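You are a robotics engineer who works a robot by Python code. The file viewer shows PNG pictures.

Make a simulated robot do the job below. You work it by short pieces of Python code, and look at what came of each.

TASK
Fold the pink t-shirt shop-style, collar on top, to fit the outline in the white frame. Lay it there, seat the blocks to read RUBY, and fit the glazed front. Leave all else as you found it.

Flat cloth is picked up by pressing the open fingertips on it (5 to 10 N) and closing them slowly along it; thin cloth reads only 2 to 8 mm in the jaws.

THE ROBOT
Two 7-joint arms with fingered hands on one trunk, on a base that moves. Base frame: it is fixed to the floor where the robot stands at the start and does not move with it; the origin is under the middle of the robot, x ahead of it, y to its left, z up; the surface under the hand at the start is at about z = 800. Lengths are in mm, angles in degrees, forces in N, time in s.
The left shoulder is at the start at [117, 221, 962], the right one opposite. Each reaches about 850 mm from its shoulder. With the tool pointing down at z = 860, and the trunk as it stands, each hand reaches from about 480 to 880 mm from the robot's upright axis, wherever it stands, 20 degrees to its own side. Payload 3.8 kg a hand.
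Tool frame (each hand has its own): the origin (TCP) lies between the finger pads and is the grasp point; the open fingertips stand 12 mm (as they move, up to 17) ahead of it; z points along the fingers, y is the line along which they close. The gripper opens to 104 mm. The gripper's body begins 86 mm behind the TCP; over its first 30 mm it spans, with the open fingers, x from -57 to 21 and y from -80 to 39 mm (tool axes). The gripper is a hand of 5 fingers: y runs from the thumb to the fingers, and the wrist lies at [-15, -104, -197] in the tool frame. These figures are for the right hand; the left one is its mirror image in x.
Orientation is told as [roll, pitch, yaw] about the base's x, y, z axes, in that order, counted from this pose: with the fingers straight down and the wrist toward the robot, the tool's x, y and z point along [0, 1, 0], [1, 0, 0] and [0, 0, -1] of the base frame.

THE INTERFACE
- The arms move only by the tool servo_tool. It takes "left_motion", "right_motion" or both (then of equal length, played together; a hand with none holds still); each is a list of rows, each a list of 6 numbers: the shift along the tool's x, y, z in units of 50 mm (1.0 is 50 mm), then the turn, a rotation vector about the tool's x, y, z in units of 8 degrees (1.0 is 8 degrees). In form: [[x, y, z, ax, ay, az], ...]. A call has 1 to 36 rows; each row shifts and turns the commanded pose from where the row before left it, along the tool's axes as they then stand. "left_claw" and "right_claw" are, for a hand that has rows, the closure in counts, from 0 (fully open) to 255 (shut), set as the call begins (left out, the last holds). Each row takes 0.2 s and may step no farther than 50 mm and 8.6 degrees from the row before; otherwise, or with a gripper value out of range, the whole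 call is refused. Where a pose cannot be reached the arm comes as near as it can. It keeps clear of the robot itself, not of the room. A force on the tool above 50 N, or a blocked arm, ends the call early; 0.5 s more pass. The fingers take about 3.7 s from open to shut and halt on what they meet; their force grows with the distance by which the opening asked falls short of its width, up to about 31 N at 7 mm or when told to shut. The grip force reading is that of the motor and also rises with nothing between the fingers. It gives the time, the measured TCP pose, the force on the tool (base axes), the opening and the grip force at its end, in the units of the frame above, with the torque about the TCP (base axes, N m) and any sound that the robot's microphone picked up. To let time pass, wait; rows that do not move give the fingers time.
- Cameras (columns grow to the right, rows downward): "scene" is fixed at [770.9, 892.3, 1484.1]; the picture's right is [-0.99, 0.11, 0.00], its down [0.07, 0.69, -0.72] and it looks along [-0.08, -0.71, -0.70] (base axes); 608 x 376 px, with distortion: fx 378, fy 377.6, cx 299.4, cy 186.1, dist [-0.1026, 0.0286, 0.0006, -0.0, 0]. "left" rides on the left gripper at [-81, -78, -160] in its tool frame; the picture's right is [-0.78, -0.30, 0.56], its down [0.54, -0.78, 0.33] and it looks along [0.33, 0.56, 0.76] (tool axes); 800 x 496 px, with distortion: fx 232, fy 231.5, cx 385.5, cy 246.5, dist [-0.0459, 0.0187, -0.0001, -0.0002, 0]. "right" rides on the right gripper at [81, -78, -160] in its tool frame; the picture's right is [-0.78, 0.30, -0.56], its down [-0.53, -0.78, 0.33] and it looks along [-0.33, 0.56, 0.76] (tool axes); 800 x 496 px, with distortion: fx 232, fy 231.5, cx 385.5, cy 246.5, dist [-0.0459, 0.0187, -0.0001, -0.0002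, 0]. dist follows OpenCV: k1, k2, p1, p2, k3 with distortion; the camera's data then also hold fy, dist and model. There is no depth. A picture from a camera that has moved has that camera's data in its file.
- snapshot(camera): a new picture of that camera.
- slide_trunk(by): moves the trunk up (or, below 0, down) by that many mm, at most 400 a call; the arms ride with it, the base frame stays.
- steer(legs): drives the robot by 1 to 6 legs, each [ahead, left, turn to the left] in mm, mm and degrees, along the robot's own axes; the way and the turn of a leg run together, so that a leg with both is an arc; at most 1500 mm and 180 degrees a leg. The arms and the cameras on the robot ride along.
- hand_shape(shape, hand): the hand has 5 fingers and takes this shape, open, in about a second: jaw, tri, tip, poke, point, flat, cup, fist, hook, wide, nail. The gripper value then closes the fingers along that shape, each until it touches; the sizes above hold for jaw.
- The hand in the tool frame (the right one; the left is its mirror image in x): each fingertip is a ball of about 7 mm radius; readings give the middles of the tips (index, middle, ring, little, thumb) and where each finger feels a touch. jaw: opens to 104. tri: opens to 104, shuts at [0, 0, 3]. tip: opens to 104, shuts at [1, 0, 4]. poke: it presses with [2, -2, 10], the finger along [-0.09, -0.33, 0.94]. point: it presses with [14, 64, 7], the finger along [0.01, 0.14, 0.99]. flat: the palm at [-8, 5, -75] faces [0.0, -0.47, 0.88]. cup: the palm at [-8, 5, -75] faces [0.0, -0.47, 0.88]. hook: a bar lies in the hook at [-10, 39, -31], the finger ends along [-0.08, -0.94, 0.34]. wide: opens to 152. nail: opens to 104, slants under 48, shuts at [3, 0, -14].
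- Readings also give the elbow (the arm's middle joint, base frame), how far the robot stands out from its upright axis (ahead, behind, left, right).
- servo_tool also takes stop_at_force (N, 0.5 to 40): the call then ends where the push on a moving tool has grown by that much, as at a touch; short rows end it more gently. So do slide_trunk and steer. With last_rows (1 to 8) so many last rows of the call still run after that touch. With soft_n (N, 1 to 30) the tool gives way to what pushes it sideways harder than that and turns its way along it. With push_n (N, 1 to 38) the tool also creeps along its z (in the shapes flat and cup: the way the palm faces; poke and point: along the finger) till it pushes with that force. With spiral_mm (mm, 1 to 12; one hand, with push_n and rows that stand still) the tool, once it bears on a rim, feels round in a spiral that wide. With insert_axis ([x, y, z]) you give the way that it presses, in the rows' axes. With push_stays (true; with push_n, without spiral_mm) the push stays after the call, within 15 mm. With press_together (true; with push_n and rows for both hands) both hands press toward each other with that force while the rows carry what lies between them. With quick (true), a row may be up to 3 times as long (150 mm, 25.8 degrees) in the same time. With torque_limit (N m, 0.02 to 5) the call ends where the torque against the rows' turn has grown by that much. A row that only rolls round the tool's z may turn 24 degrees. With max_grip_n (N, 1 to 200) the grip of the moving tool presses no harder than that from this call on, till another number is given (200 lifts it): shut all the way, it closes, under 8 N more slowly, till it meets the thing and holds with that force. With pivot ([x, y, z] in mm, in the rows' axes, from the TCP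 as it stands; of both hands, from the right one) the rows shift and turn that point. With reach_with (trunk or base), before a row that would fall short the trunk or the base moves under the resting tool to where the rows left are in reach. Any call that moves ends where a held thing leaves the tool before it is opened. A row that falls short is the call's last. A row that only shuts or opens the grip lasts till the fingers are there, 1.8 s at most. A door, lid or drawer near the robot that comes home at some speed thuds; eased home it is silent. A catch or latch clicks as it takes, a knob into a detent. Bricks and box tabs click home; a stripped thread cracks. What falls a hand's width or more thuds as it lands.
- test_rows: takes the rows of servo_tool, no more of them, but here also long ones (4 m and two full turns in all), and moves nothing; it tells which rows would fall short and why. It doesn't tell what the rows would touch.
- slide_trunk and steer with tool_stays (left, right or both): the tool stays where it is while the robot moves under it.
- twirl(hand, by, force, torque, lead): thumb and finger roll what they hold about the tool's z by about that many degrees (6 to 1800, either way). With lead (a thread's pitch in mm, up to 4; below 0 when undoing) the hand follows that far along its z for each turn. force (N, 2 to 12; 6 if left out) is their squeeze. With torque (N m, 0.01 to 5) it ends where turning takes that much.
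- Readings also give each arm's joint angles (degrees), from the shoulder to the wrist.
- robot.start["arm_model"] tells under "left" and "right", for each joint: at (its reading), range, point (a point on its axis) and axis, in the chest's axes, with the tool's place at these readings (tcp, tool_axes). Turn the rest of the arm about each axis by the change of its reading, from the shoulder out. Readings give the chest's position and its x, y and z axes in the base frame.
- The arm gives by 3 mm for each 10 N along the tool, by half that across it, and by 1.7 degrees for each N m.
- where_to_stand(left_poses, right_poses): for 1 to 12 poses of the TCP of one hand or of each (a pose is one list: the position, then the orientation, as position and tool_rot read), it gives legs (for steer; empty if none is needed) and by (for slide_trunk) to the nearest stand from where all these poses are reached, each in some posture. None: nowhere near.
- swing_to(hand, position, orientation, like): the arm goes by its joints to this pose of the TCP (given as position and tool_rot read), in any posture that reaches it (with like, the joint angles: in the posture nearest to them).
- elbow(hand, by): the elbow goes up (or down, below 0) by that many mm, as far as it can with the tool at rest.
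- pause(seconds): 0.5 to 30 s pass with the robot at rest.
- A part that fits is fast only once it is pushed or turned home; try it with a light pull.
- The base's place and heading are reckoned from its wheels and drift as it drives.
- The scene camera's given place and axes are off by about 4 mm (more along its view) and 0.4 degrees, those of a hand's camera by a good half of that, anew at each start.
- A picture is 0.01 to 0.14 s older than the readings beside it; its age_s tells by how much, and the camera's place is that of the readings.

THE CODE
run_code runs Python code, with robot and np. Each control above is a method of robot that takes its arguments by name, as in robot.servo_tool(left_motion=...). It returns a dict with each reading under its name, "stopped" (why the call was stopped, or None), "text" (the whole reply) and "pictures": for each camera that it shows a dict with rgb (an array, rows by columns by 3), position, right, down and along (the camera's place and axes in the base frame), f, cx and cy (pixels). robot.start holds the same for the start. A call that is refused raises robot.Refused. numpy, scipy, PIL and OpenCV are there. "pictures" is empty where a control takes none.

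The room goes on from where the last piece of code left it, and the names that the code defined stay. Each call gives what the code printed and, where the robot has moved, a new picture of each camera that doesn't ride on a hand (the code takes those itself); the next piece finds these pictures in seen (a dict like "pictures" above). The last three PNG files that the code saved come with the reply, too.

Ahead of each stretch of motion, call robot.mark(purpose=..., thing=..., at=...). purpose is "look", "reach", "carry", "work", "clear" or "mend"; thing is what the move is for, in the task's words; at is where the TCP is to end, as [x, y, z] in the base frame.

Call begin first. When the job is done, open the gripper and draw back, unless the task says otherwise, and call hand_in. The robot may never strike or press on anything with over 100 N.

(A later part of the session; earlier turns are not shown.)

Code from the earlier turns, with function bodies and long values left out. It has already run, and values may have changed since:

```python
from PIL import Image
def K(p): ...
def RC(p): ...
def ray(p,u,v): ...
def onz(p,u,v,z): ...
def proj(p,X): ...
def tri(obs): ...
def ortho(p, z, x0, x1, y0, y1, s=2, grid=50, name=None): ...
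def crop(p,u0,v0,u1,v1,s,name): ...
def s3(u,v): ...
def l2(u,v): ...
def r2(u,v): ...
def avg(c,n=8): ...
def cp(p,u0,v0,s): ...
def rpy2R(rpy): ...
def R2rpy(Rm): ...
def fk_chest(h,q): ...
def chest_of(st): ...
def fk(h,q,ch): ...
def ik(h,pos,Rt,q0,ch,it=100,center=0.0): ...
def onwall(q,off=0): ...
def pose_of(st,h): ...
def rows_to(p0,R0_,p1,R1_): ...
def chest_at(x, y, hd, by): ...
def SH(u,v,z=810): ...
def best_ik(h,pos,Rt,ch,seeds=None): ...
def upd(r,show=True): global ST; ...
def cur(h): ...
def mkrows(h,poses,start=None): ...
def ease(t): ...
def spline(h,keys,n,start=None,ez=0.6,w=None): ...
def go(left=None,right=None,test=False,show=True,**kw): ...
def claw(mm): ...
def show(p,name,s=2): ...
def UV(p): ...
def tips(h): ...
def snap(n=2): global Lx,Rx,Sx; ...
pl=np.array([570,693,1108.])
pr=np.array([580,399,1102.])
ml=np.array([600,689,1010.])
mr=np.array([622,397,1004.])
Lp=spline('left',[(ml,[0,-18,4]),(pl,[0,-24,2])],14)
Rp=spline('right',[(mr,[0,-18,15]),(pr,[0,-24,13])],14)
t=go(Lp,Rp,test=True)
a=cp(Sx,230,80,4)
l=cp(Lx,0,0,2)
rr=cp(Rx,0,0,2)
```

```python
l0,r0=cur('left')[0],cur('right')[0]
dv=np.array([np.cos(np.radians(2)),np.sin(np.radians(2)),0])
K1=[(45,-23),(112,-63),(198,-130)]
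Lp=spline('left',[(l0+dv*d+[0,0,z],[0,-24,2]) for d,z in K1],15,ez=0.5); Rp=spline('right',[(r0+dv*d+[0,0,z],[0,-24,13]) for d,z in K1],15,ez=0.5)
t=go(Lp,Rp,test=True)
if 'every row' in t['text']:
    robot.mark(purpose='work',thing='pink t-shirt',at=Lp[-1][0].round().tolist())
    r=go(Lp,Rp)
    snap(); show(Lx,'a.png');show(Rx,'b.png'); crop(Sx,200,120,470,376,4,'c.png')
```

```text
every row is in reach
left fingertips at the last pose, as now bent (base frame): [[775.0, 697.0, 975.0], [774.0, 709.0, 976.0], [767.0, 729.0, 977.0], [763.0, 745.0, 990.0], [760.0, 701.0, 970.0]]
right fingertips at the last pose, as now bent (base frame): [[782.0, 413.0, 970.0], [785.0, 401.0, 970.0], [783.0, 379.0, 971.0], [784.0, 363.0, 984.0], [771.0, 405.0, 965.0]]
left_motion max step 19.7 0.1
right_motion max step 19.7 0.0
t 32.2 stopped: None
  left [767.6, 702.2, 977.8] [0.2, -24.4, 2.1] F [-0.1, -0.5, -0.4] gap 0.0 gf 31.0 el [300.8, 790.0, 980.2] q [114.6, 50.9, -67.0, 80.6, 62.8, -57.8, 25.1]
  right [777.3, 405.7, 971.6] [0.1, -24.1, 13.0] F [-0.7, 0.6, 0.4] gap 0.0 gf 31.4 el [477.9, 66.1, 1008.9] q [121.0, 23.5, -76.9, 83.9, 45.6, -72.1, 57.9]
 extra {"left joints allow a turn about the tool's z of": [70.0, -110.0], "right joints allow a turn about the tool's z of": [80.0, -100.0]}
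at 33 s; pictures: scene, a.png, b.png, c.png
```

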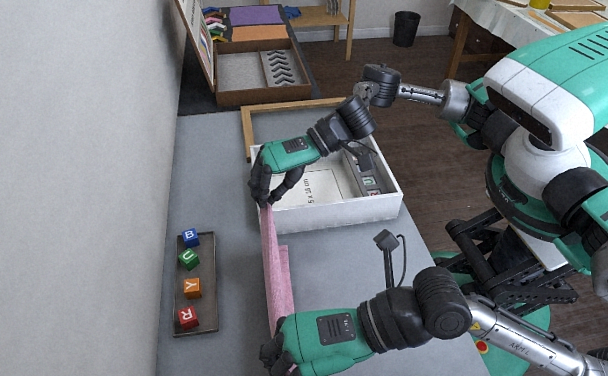

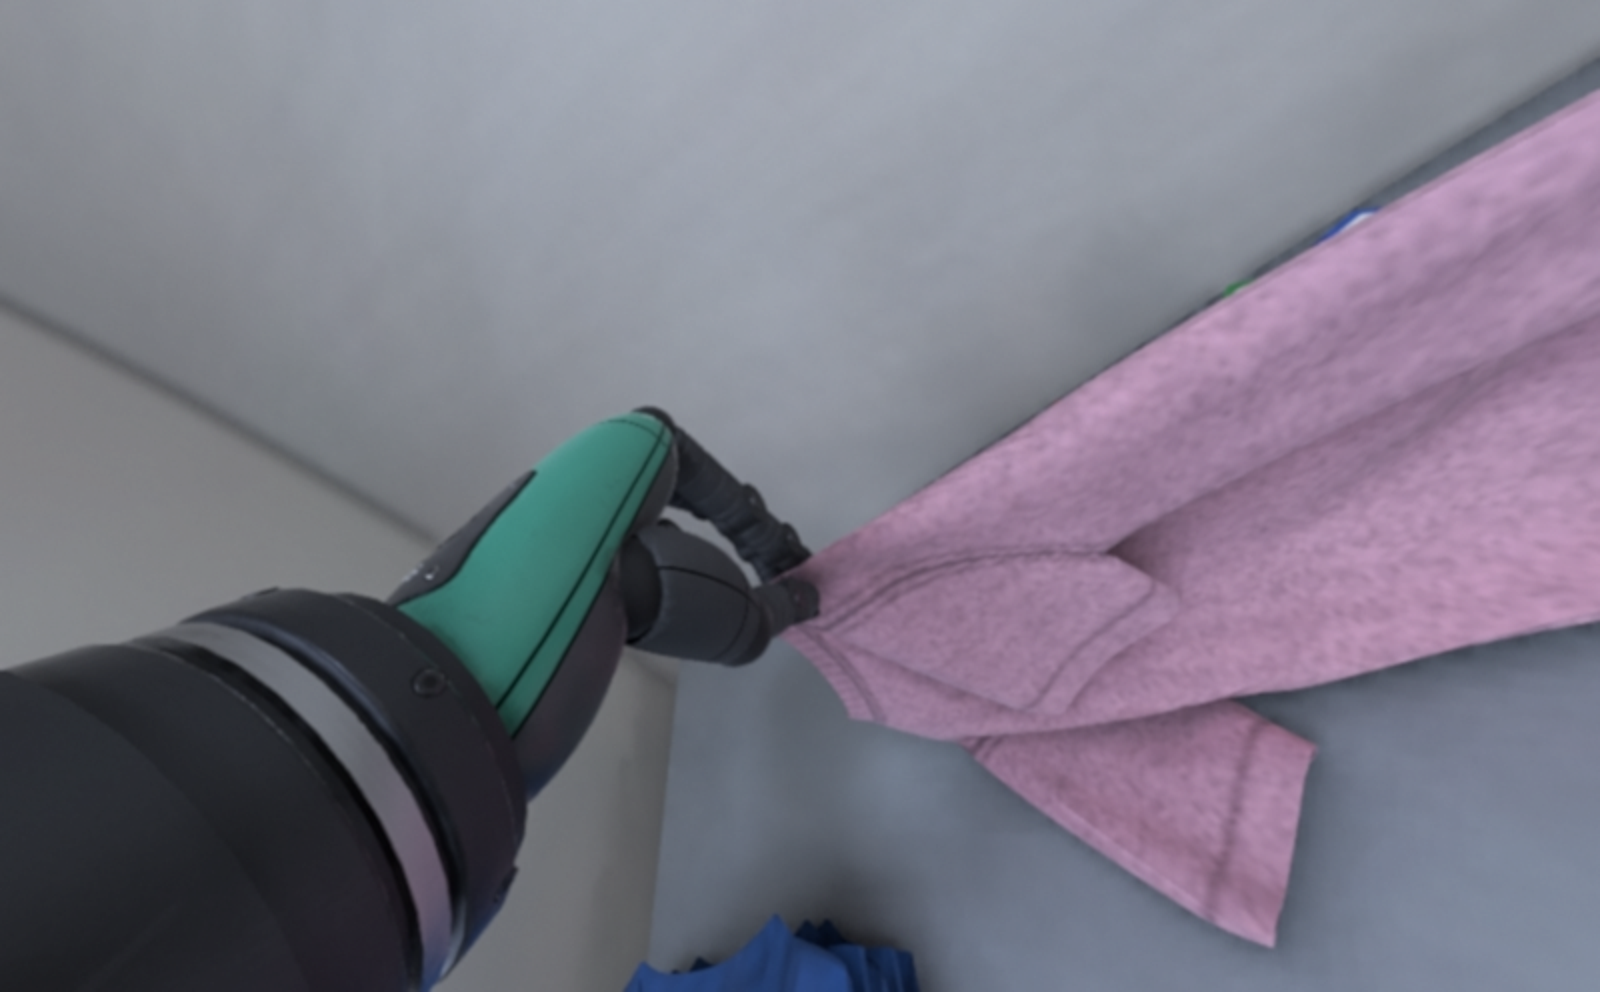

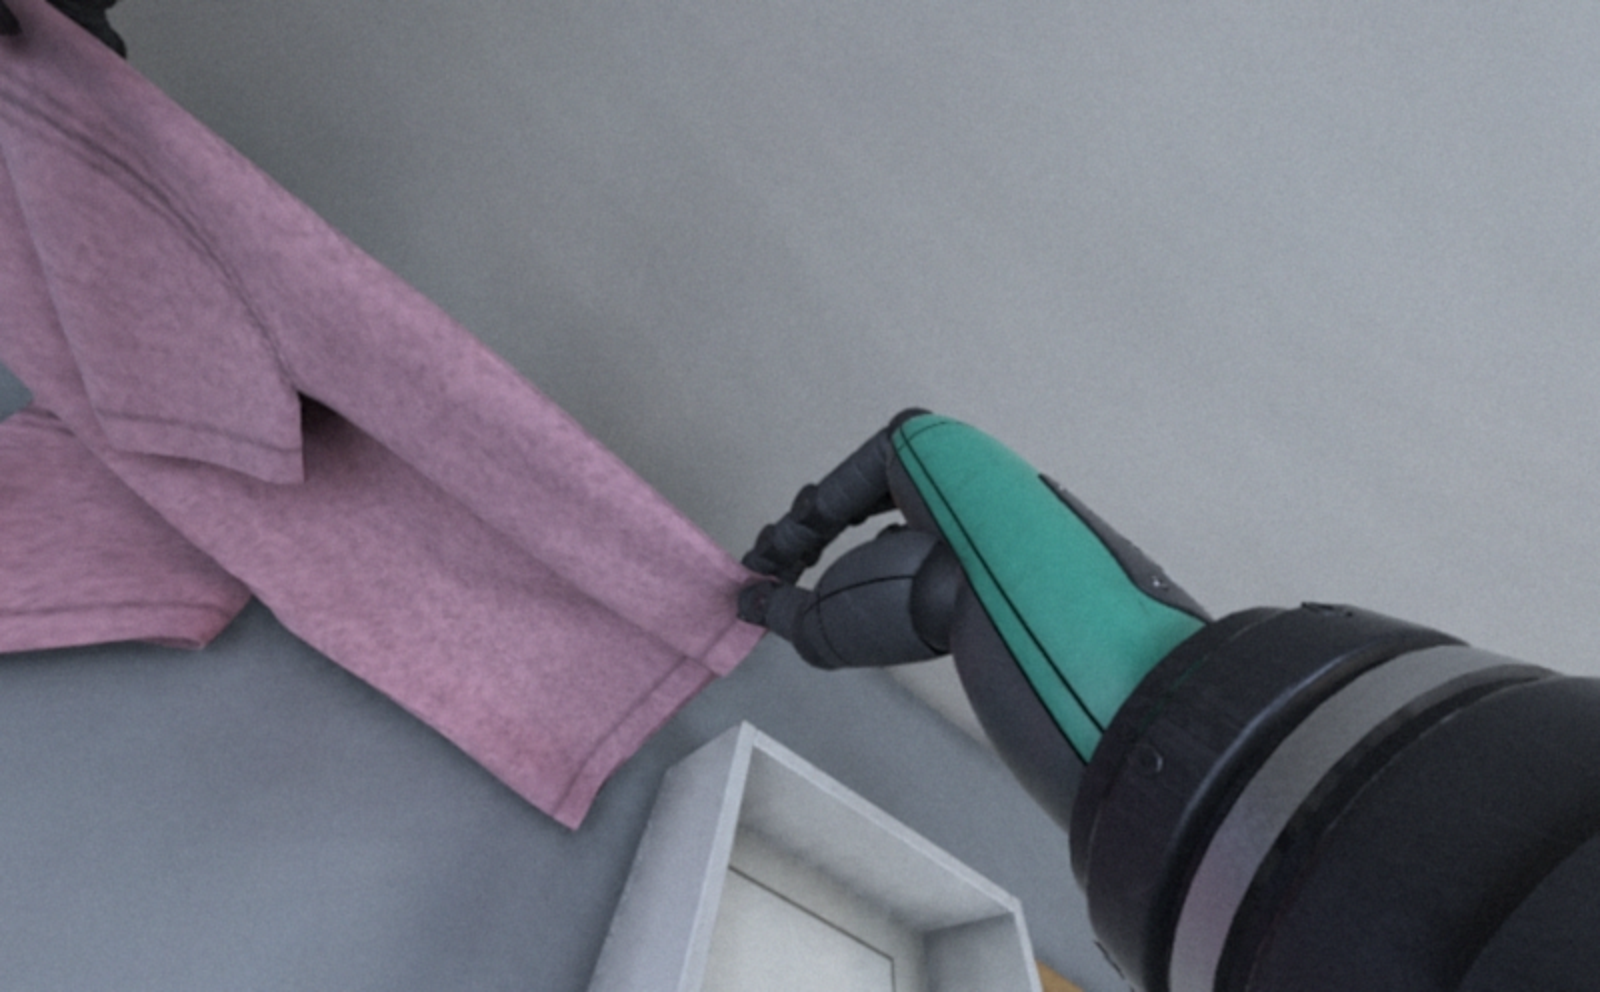

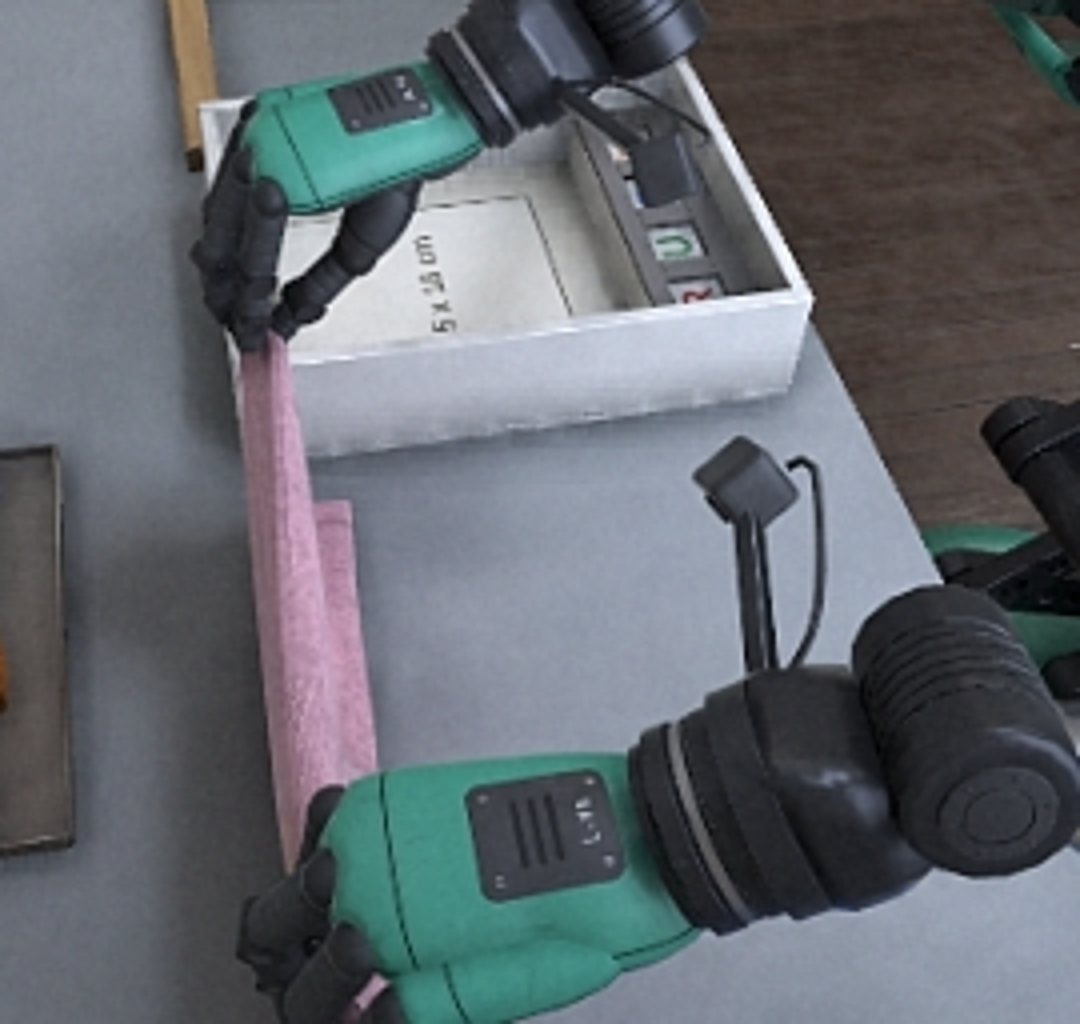

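```python
a=cp(Sx,200,120,4); l=cp(Lx,0,0,2); rr=cp(Rx,0,0,2)
print('far sleeve underarm corner',tri([l(1317,747),rr(203,649)]))
print('far sleeve top corner',onz(*l(1273,946),805))
print('edge/sleeve underarm',tri([l(1230,699),rr(253,597)]))
print('edge/shoulder',tri([l(960,741),rr(33,404)]))
print('far hem corner',tri([a(350,501),rr(577,829)]), onz(*rr(577,829),799))
for q in [(290,630),(400,705),(500,775)]: print(onz(*rr(*q),802))
for q in [(1300,690),(1450,652),(1598,621)]: print(onz(*l(*q),808))
crop(Lx,370,250,720,490,5,'a.png'); crop(Rx,0,130,380,430,4,'b.png')
```

```text
far sleeve underarm corner (array([716.8, 565.4, 800. ]), [2.9, 2.9])
far sleeve top corner [668.34868138 620.98467422 805.        ]
edge/sleeve underarm (array([742.6, 577.3, 796.7]), [2.7, 2.7])
edge/shoulder (array([762.8, 706.1, 796.6]), [4.1, 4.1])
far hem corner (array([739.7, 378.1, 796.5]), [4.3, 4.3]) [735.00424904 381.73486098 799.        ]
[735.05441233 551.98256388 802.        ]
[735.10120123 491.30353108 802.        ]
[734.58388816 431.42518477 802.        ]
[737.16244523 555.97338931 808.        ]
[737.38013766 511.57759526 808.        ]
[737.94774106 479.72382278 808.        ]
at 33 s; pictures: a.png, b.png
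```

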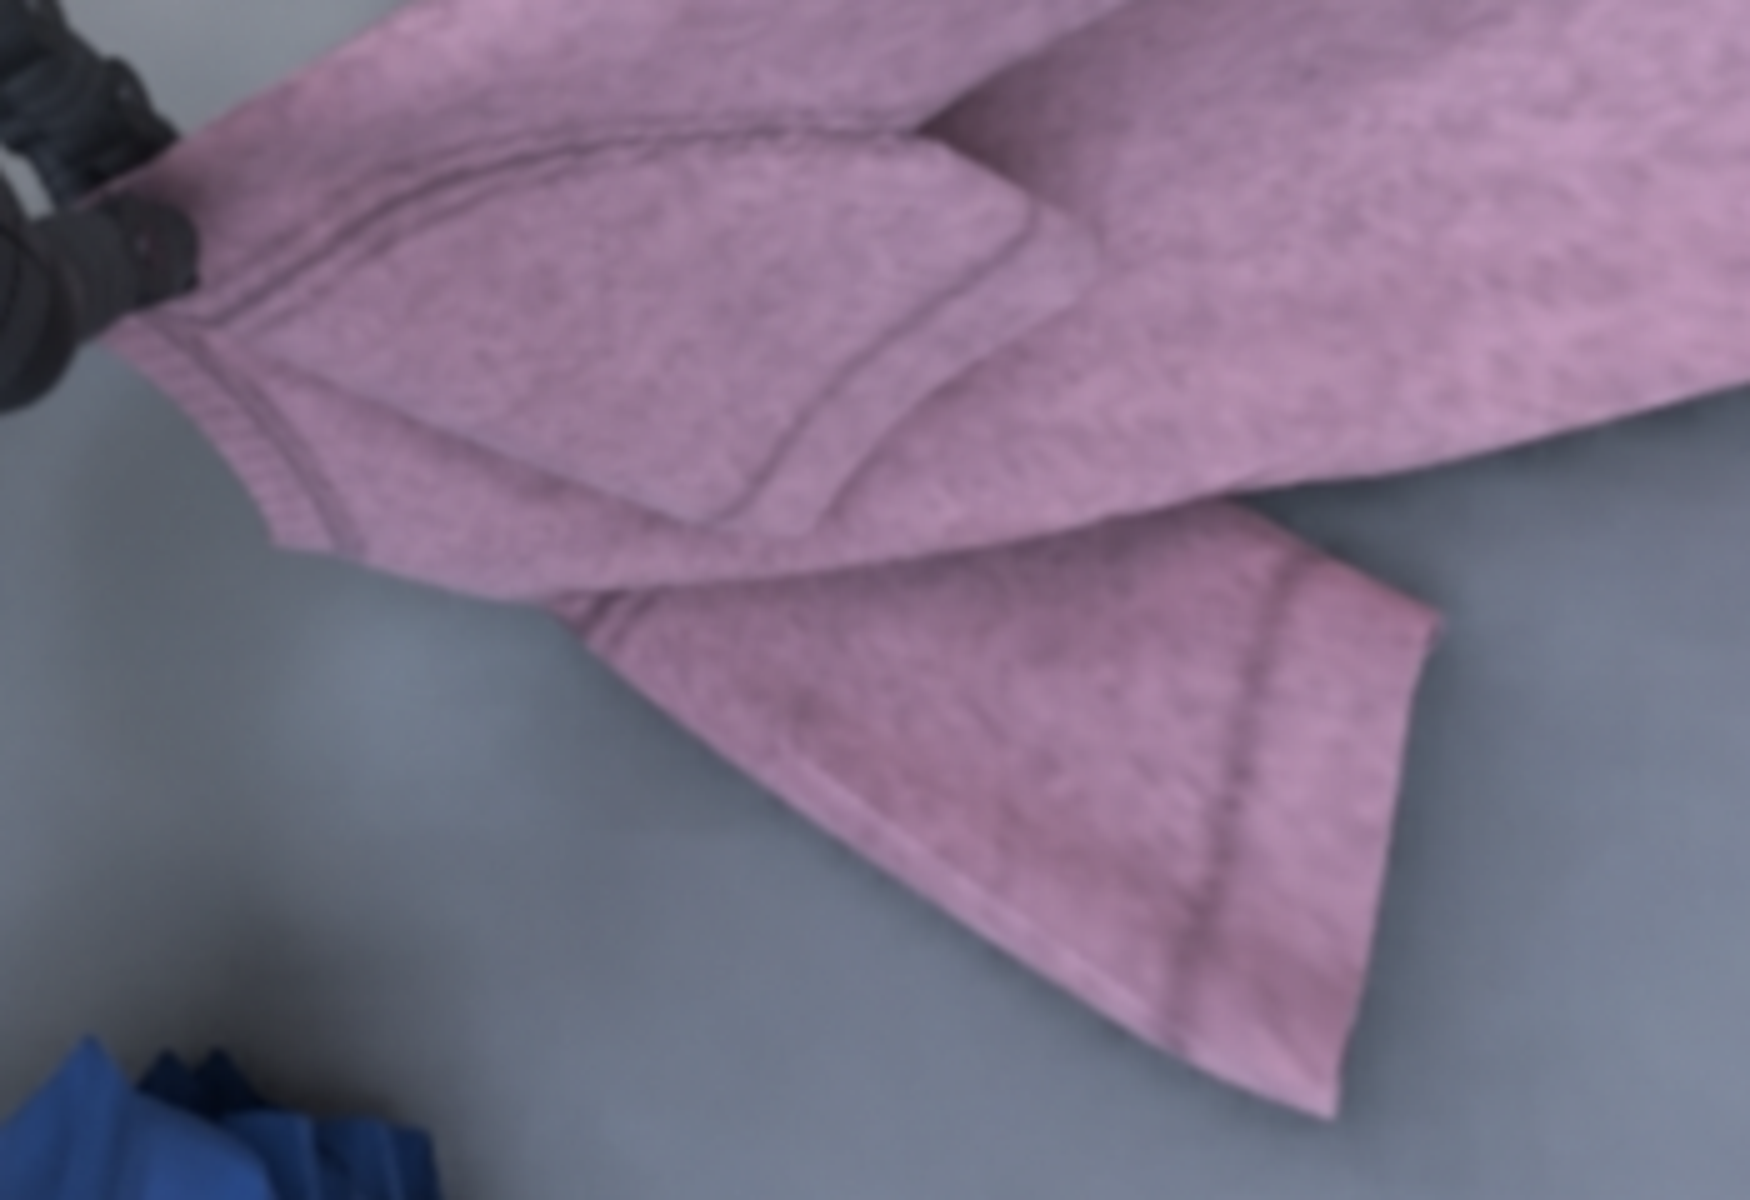

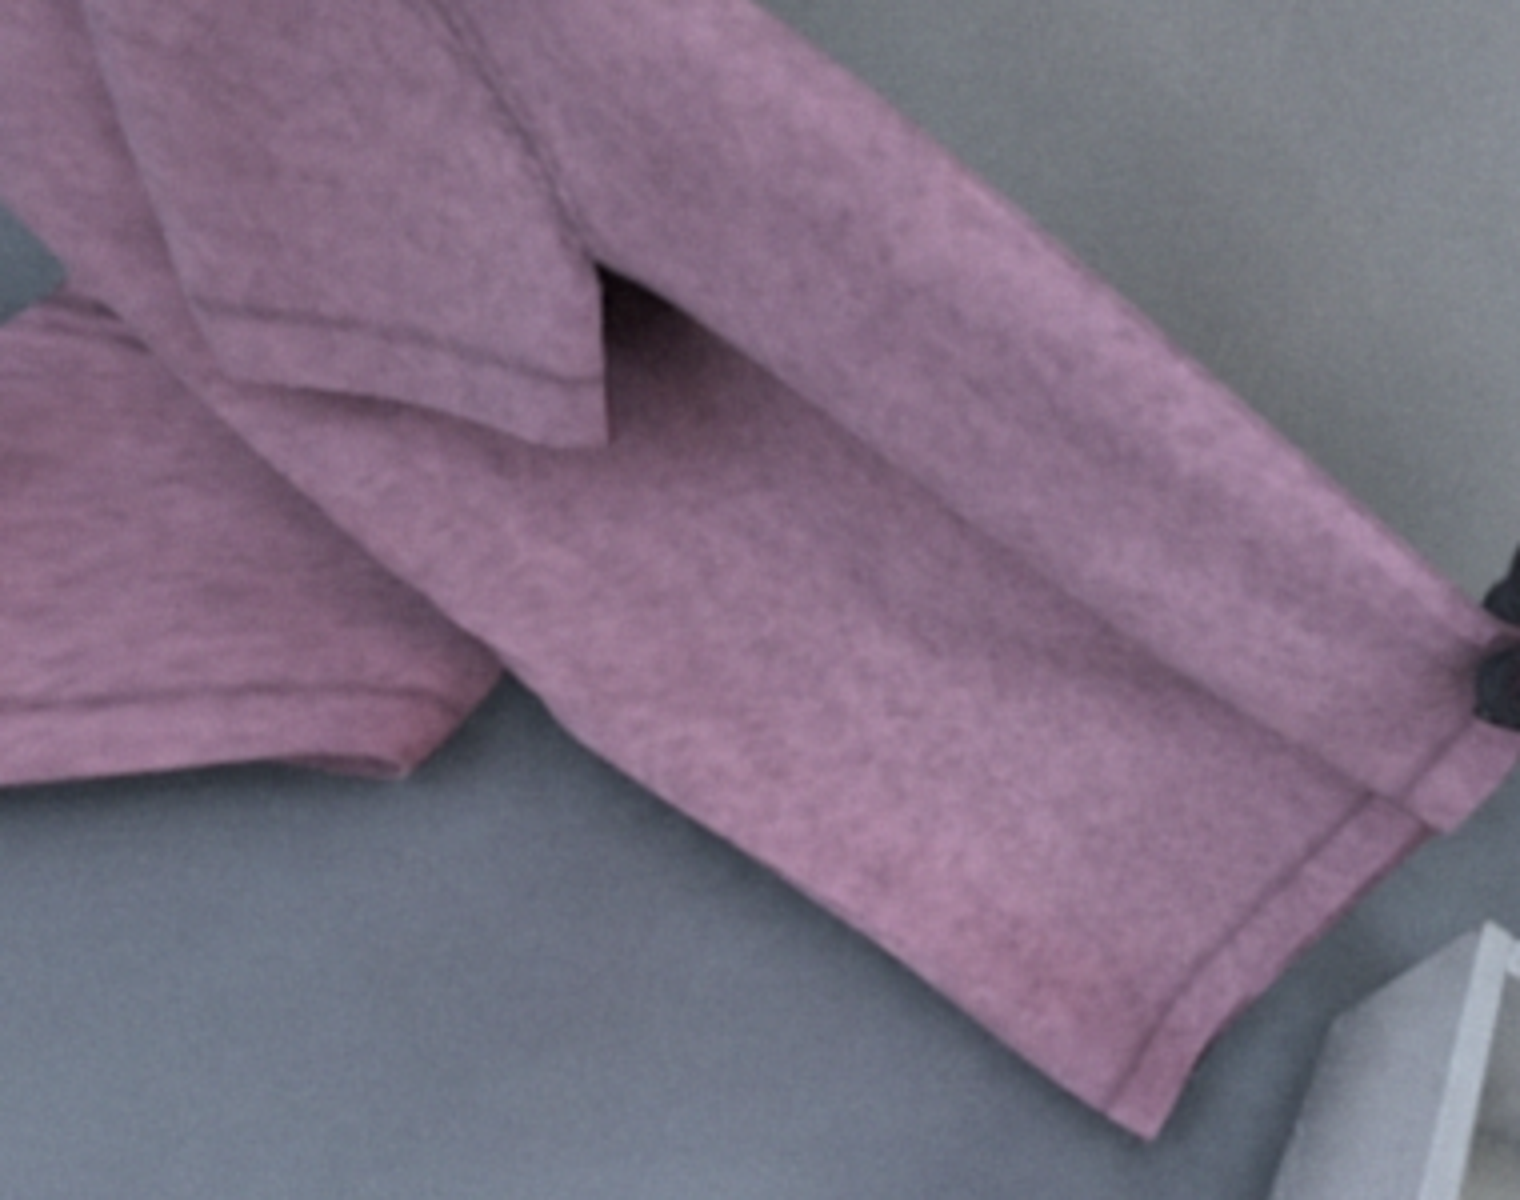

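```python
l0,r0=cur('left')[0],cur('right')[0]
Lp=spline('left',[(l0+dv*52+[0,0,-6],[0,-24,2])],5); Rp=spline('right',[(r0+dv*46+[0,0,-6],[0,-24,13])],5)
t=go(Lp,Rp,test=True)
if 'every row' in t['text']:
    robot.mark(purpose='work',thing='pink t-shirt',at=Lp[-1][0].round().tolist())
    r=go(Lp,Rp)
    snap(); show(Lx,'a.png');show(Rx,'b.png'); crop(Sx,170,120,440,376,4,'c.png')
```

```text
every row is in reach
left fingertips at the last pose, as now bent (base frame): [[826.0, 698.0, 969.0], [826.0, 711.0, 970.0], [819.0, 731.0, 971.0], [814.0, 747.0, 983.0], [812.0, 703.0, 964.0]]
right fingertips at the last pose, as now bent (base frame): [[829.0, 414.0, 964.0], [831.0, 402.0, 964.0], [829.0, 380.0, 965.0], [830.0, 364.0, 978.0], [817.0, 406.0, 959.0]]
left_motion max step 13.5 0.1
right_motion max step 11.9 0.0
t 35.0 stopped: None
  left [819.8, 704.3, 971.4] [0.2, -23.7, 2.1] F [0.0, -0.9, -0.3] gap 0.0 gf 30.6 el [342.1, 752.9, 985.0] q [115.4, 40.0, -66.8, 63.0, 63.6, -54.7, 17.2]
  right [822.9, 406.4, 966.2] [0.2, -24.1, 13.1] F [-0.7, 0.6, 0.5] gap 0.0 gf 30.8 el [480.9, 89.9, 1005.0] q [120.0, 18.9, -76.4, 71.4, 45.7, -66.0, 51.8]
 extra {"left joints allow a turn about the tool's z of": [40.0, -80.0], "right joints allow a turn about the tool's z of": [60.0, -70.0]}
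at 35 s; pictures: scene, a.png, b.png, c.png
```

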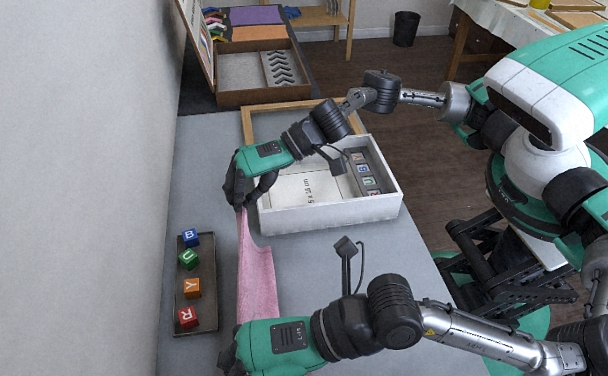

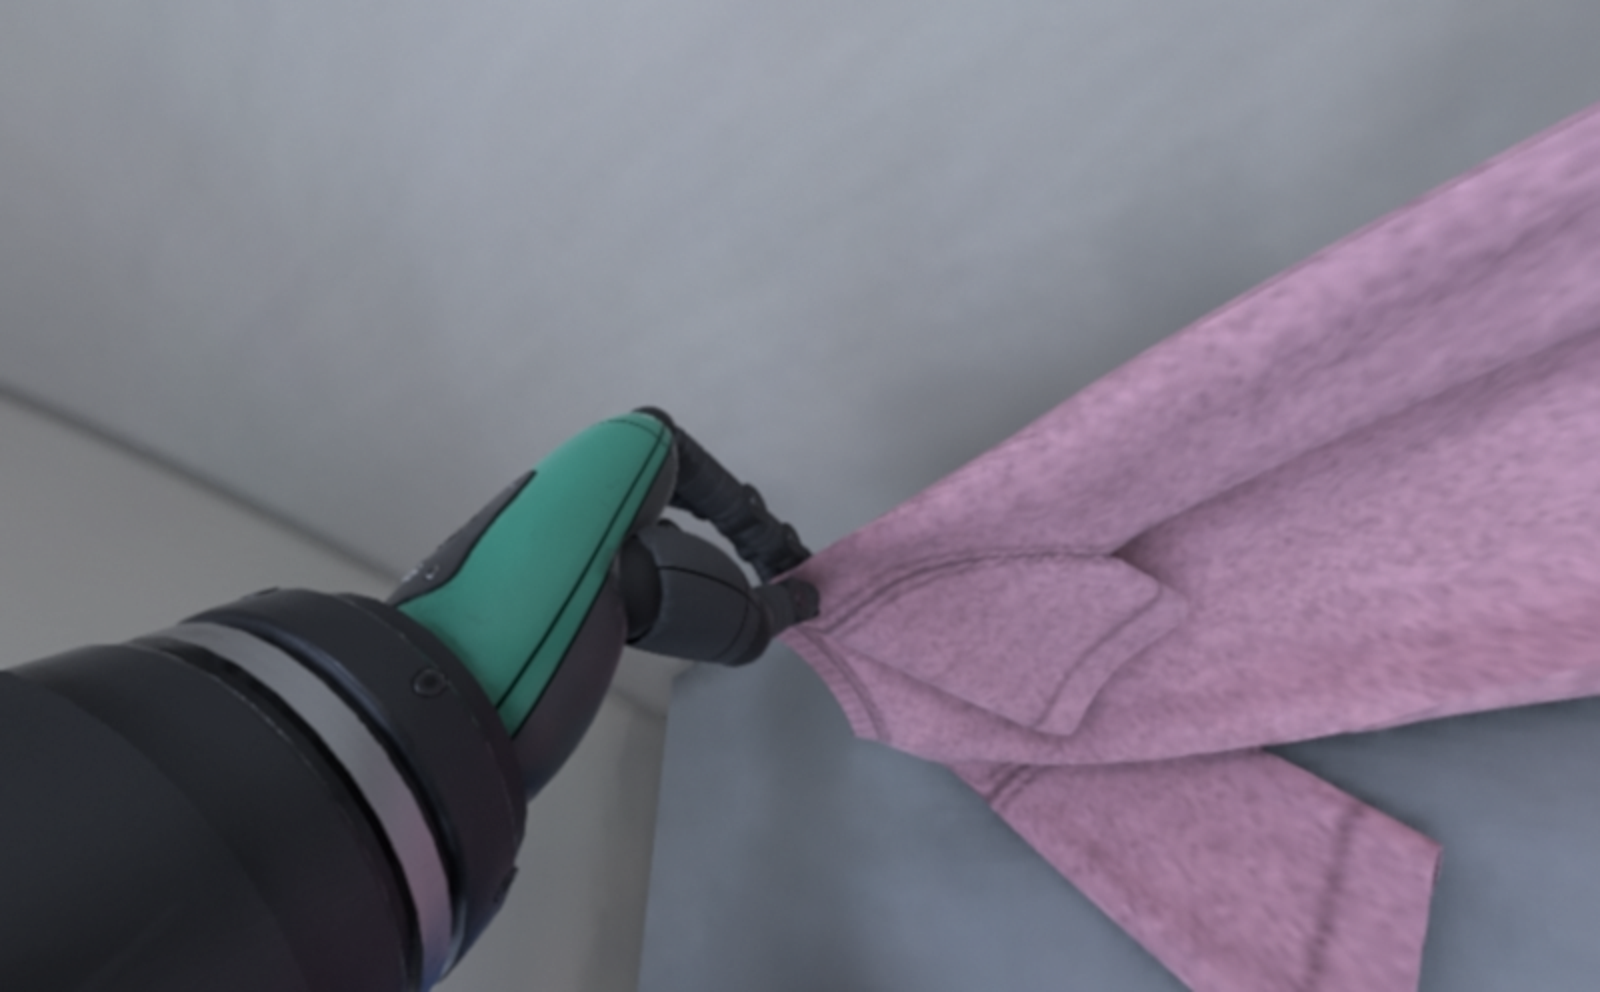

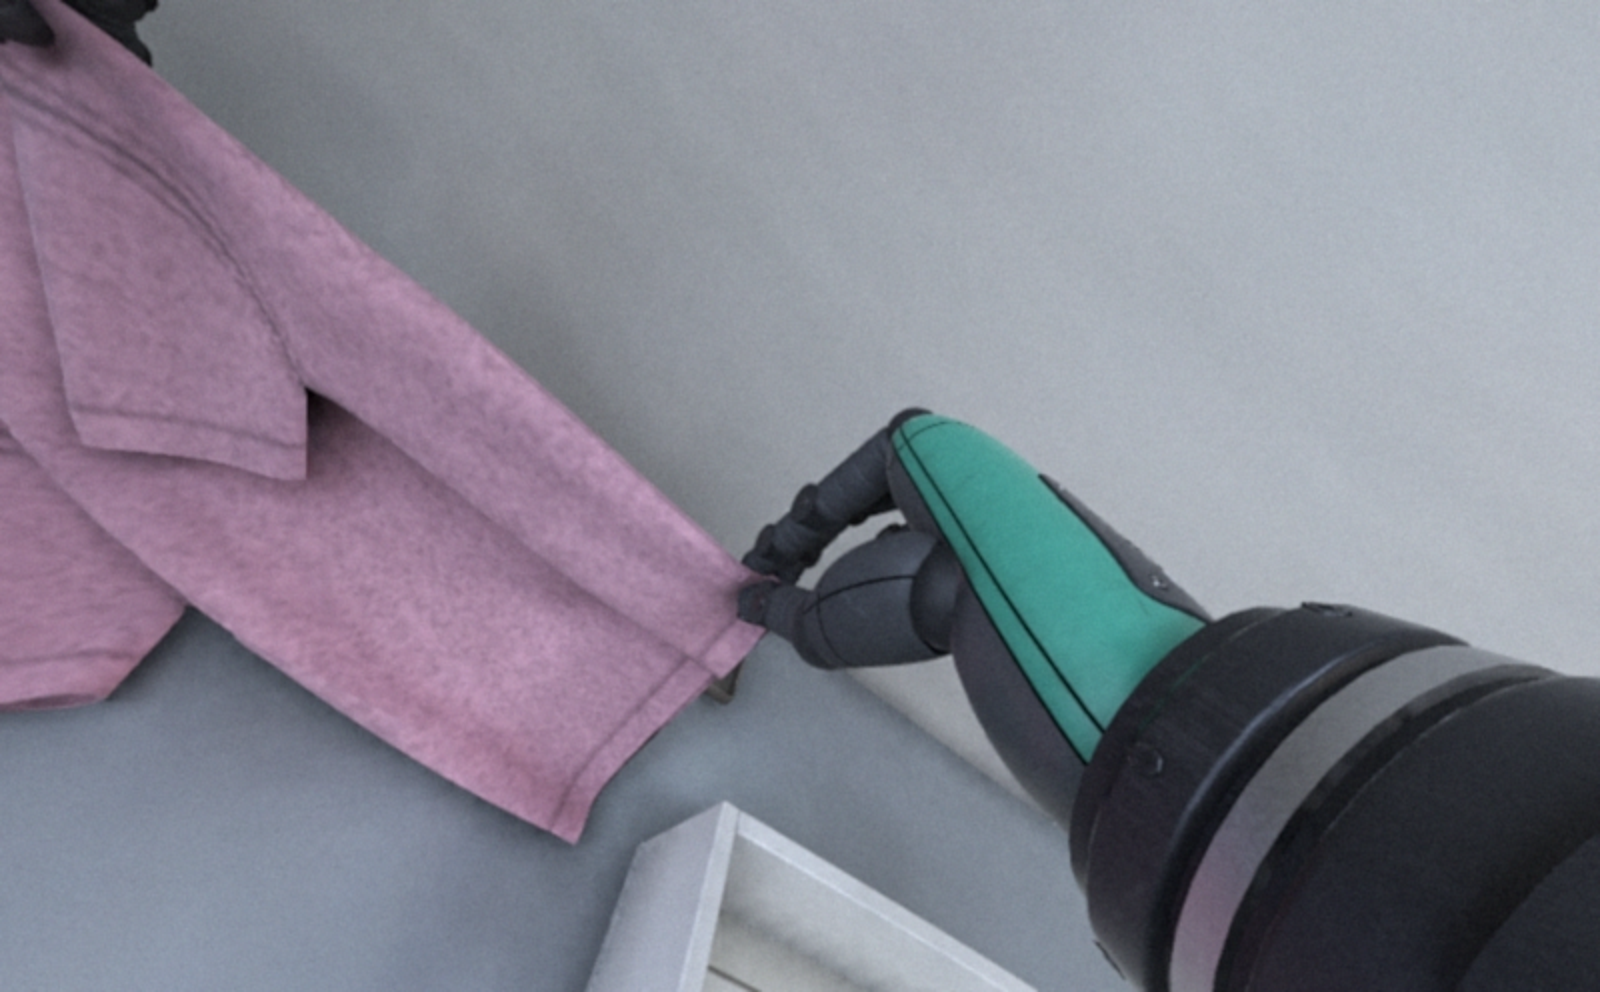

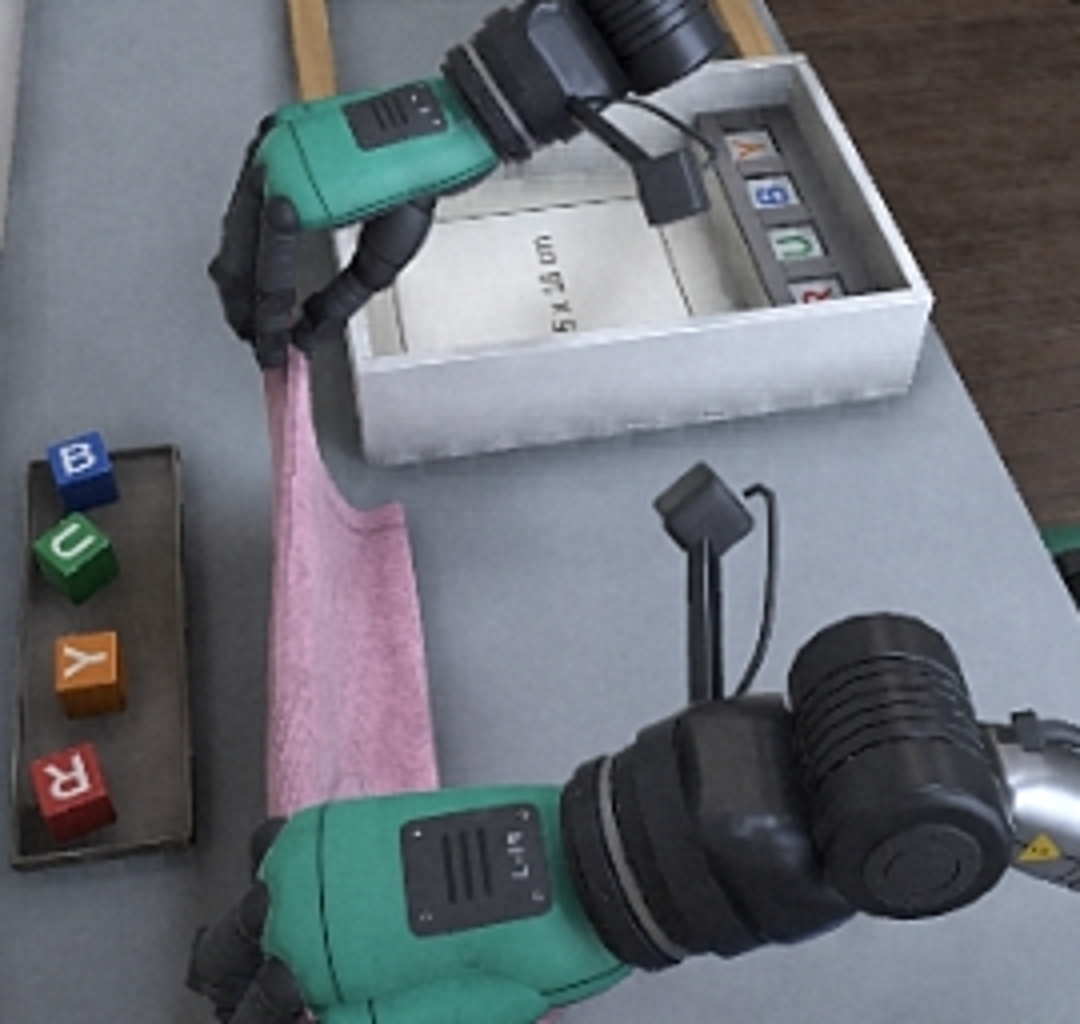

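```python
a=cp(Sx,170,120,4); l=cp(Lx,0,0,2); rr=cp(Rx,0,0,2)
print('far sleeve underarm corner',tri([l(1441,849),rr(107,698)]))
print('edge/sleeve underarm',tri([l(1263,748),rr(188,604)]))
print('far hem corner',tri([a(401,503),rr(575,843)]), onz(*rr(575,843),799))
print('seam top',onz(*l(992,804),805),'edge/shoulder',onz(*l(948,763),805),onz(*l(948,763),825))
for q in [(240,640),(400,748),(500,805)]: print(onz(*rr(*q),802))
for q in [(1100,765),(1300,744),(1450,717),(1598,695)]: print(onz(*l(*q),808))
im=np.hstack([ortho(p,z,620,880,340,760,2.2) for p,z in ((Lx,806),(Rx,800))]); Image.fromarray(im).save('c.png')
crop(Lx,370,250,800,496,4,'a.png')
```

```text
far sleeve underarm corner (array([735.6, 564.6, 800.8]), [1.2, 1.2])
edge/sleeve underarm (array([769. , 583.8, 802.6]), [1.8, 1.8])
far hem corner (array([777.6, 378.5, 800.4]), [4.9, 4.9]) [773.67566154 381.23385038 799.        ]
seam top [776.78121649 698.93575571 805.        ] edge/shoulder [801.73539681 715.25755922 805.        ] [793.58920927 708.40424776 825.        ]
[766.38211752 559.00343736 802.        ]
[765.57896693 477.07051689 802.        ]
[768.63731465 424.00665327 802.        ]
[778.85362931 642.86088117 808.        ]
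[767.75608008 573.31486859 808.        ]
[766.84118128 533.2421642  808.        ]
[766.9990219  504.08090308 808.        ]
at 35 s; pictures: c.png, a.png
```

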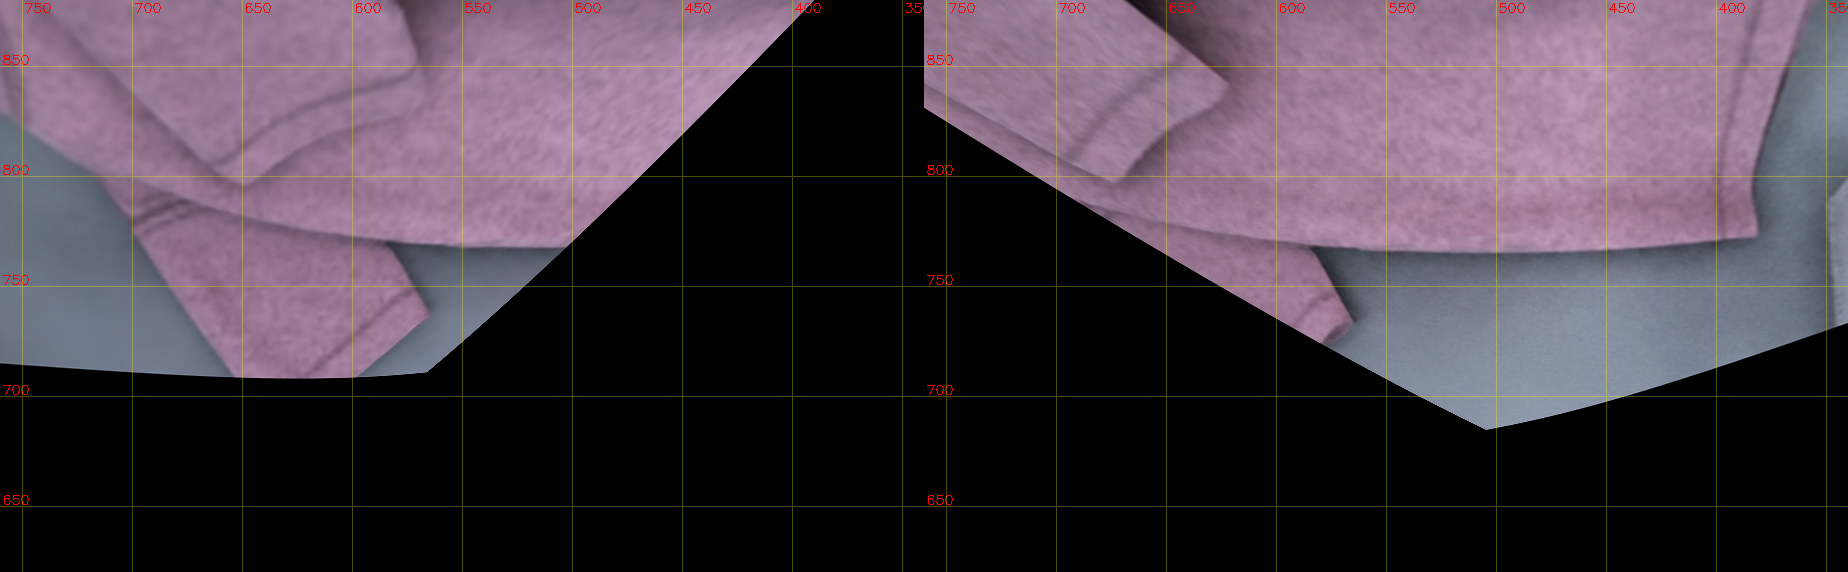

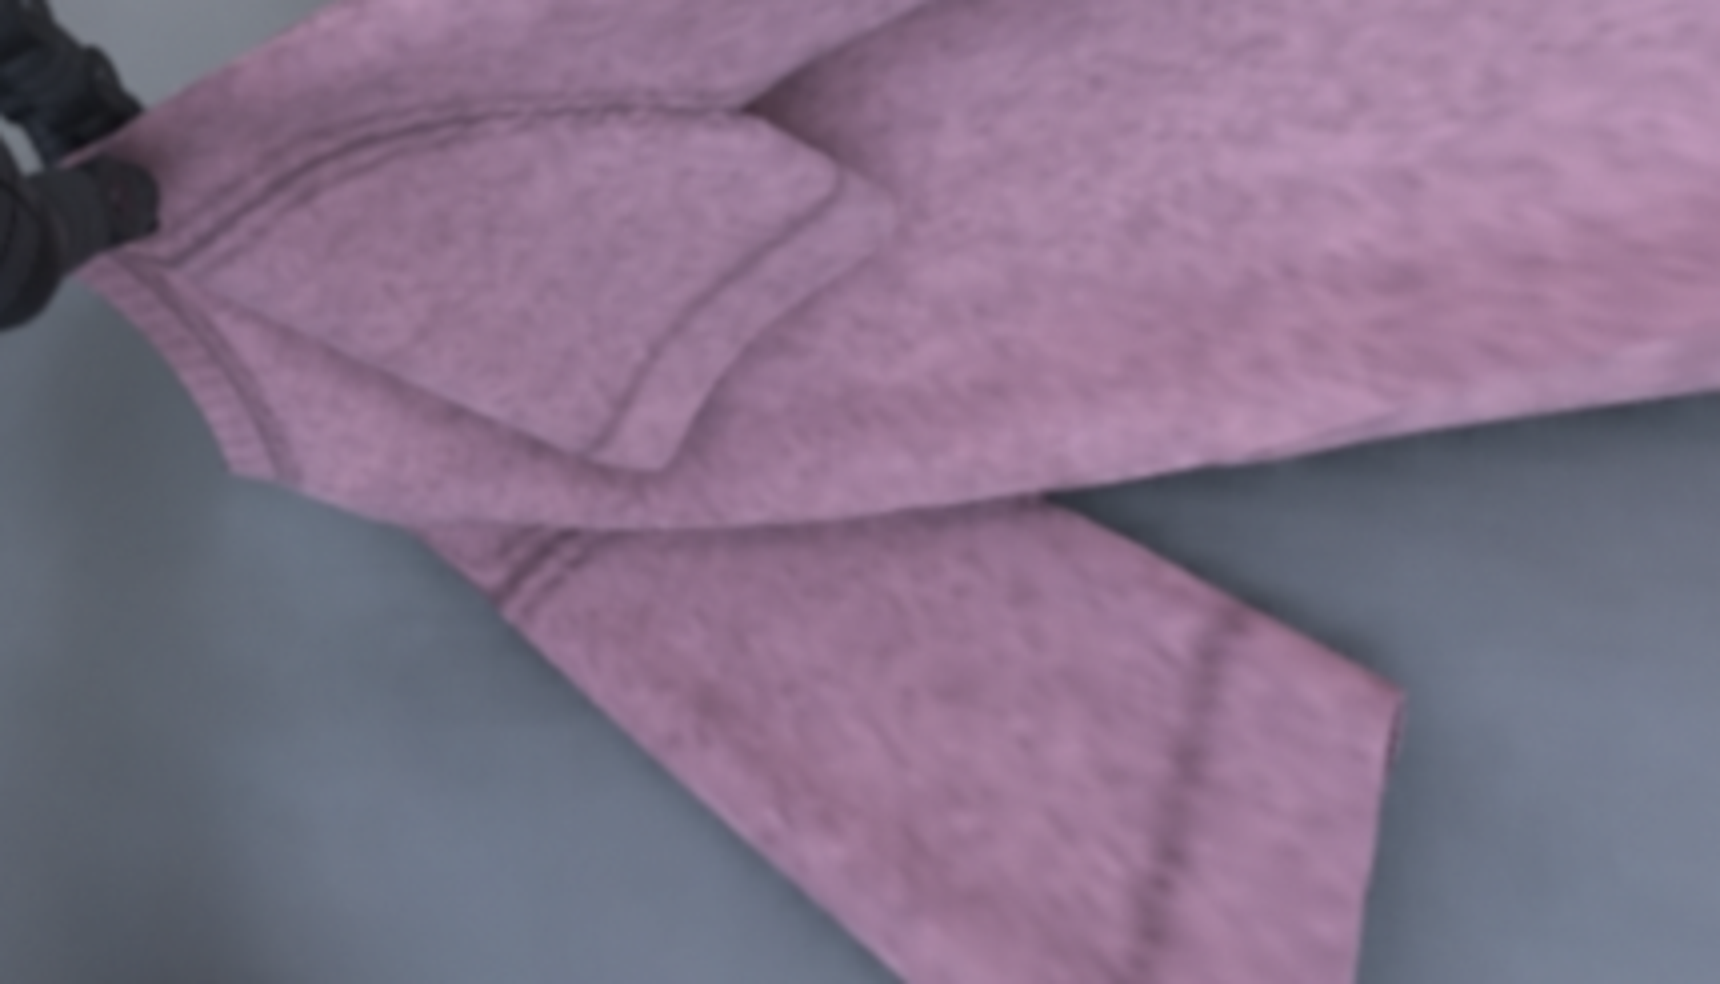

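```python
def LRpath(keys,n,ez=0.5,w=None):
    # keys: (x of left hand, height over table, pitch)
    kl=[(np.array([x,704+(x-820)*0.035,803+h]),[0,p,2]) for x,h,p in keys]
    kr=[(np.array([x+9,407+(x-820)*0.035,797+h]),[0,p,13]) for x,h,p in keys]
    return spline('left',kl,n,ez=ez,w=w),spline('right',kr,n,ez=ez,w=w)
Lp,Rp=LRpath([(846,152,-24),(815,139,-24),(762,88,-25)],14,w=[45,45,75])
print(np.array([p[0] for p in Lp]).round(0)[:,[0,2]].tolist())
t=go(Lp,Rp,test=True)
if 'every row' in t['text']:
    robot.mark(purpose='work',thing='pink t-shirt',at=Lp[-1][0].round().tolist())
    r=go(Lp,Rp)
    snap(); show(Lx,'a.png');show(Rx,'b.png'); crop(Sx,170,120,440,376,4,'c.png')
```

```text
[[828.0, 969.0], [836.0, 965.0], [842.0, 961.0], [846.0, 957.0], [844.0, 952.0], [834.0, 949.0], [821.0, 945.0], [810.0, 939.0], [800.0, 932.0], [790.0, 923.0], [782.0, 914.0], [774.0, 905.0], [767.0, 897.0], [762.0, 891.0]]
every row is in reach
left fingertips at the last pose, as now bent (base frame): [[769.0, 696.0, 889.0], [768.0, 709.0, 890.0], [761.0, 729.0, 890.0], [756.0, 745.0, 903.0], [755.0, 700.0, 884.0]]
right fingertips at the last pose, as now bent (base frame): [[777.0, 414.0, 882.0], [780.0, 401.0, 882.0], [777.0, 379.0, 884.0], [778.0, 363.0, 897.0], [765.0, 405.0, 877.0]]
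left_motion max step 13.9 0.2
right_motion max step 13.8 0.2
t 38.8 stopped: None
  left [762.1, 702.2, 891.0] [-0.1, -25.0, 2.1] F [0.3, -0.8, -0.3] gap 0.0 gf 31.2 el [277.8, 805.0, 946.1] q [104.4, 56.3, -68.6, 88.6, 56.0, -48.8, 32.3]
  right [772.0, 405.1, 884.7] [-0.6, -24.7, 12.7] F [-0.8, 0.5, 0.3] gap 0.0 gf 30.7 el [479.1, 51.9, 968.9] q [113.2, 26.5, -81.3, 91.1, 35.8, -69.6, 66.4]
 extra {"left joints allow a turn about the tool's z of": [80.0, -130.0], "right joints allow a turn about the tool's z of": [100.0, -110.0]}
at 39 s; pictures: scene, a.png, b.png, c.png
```

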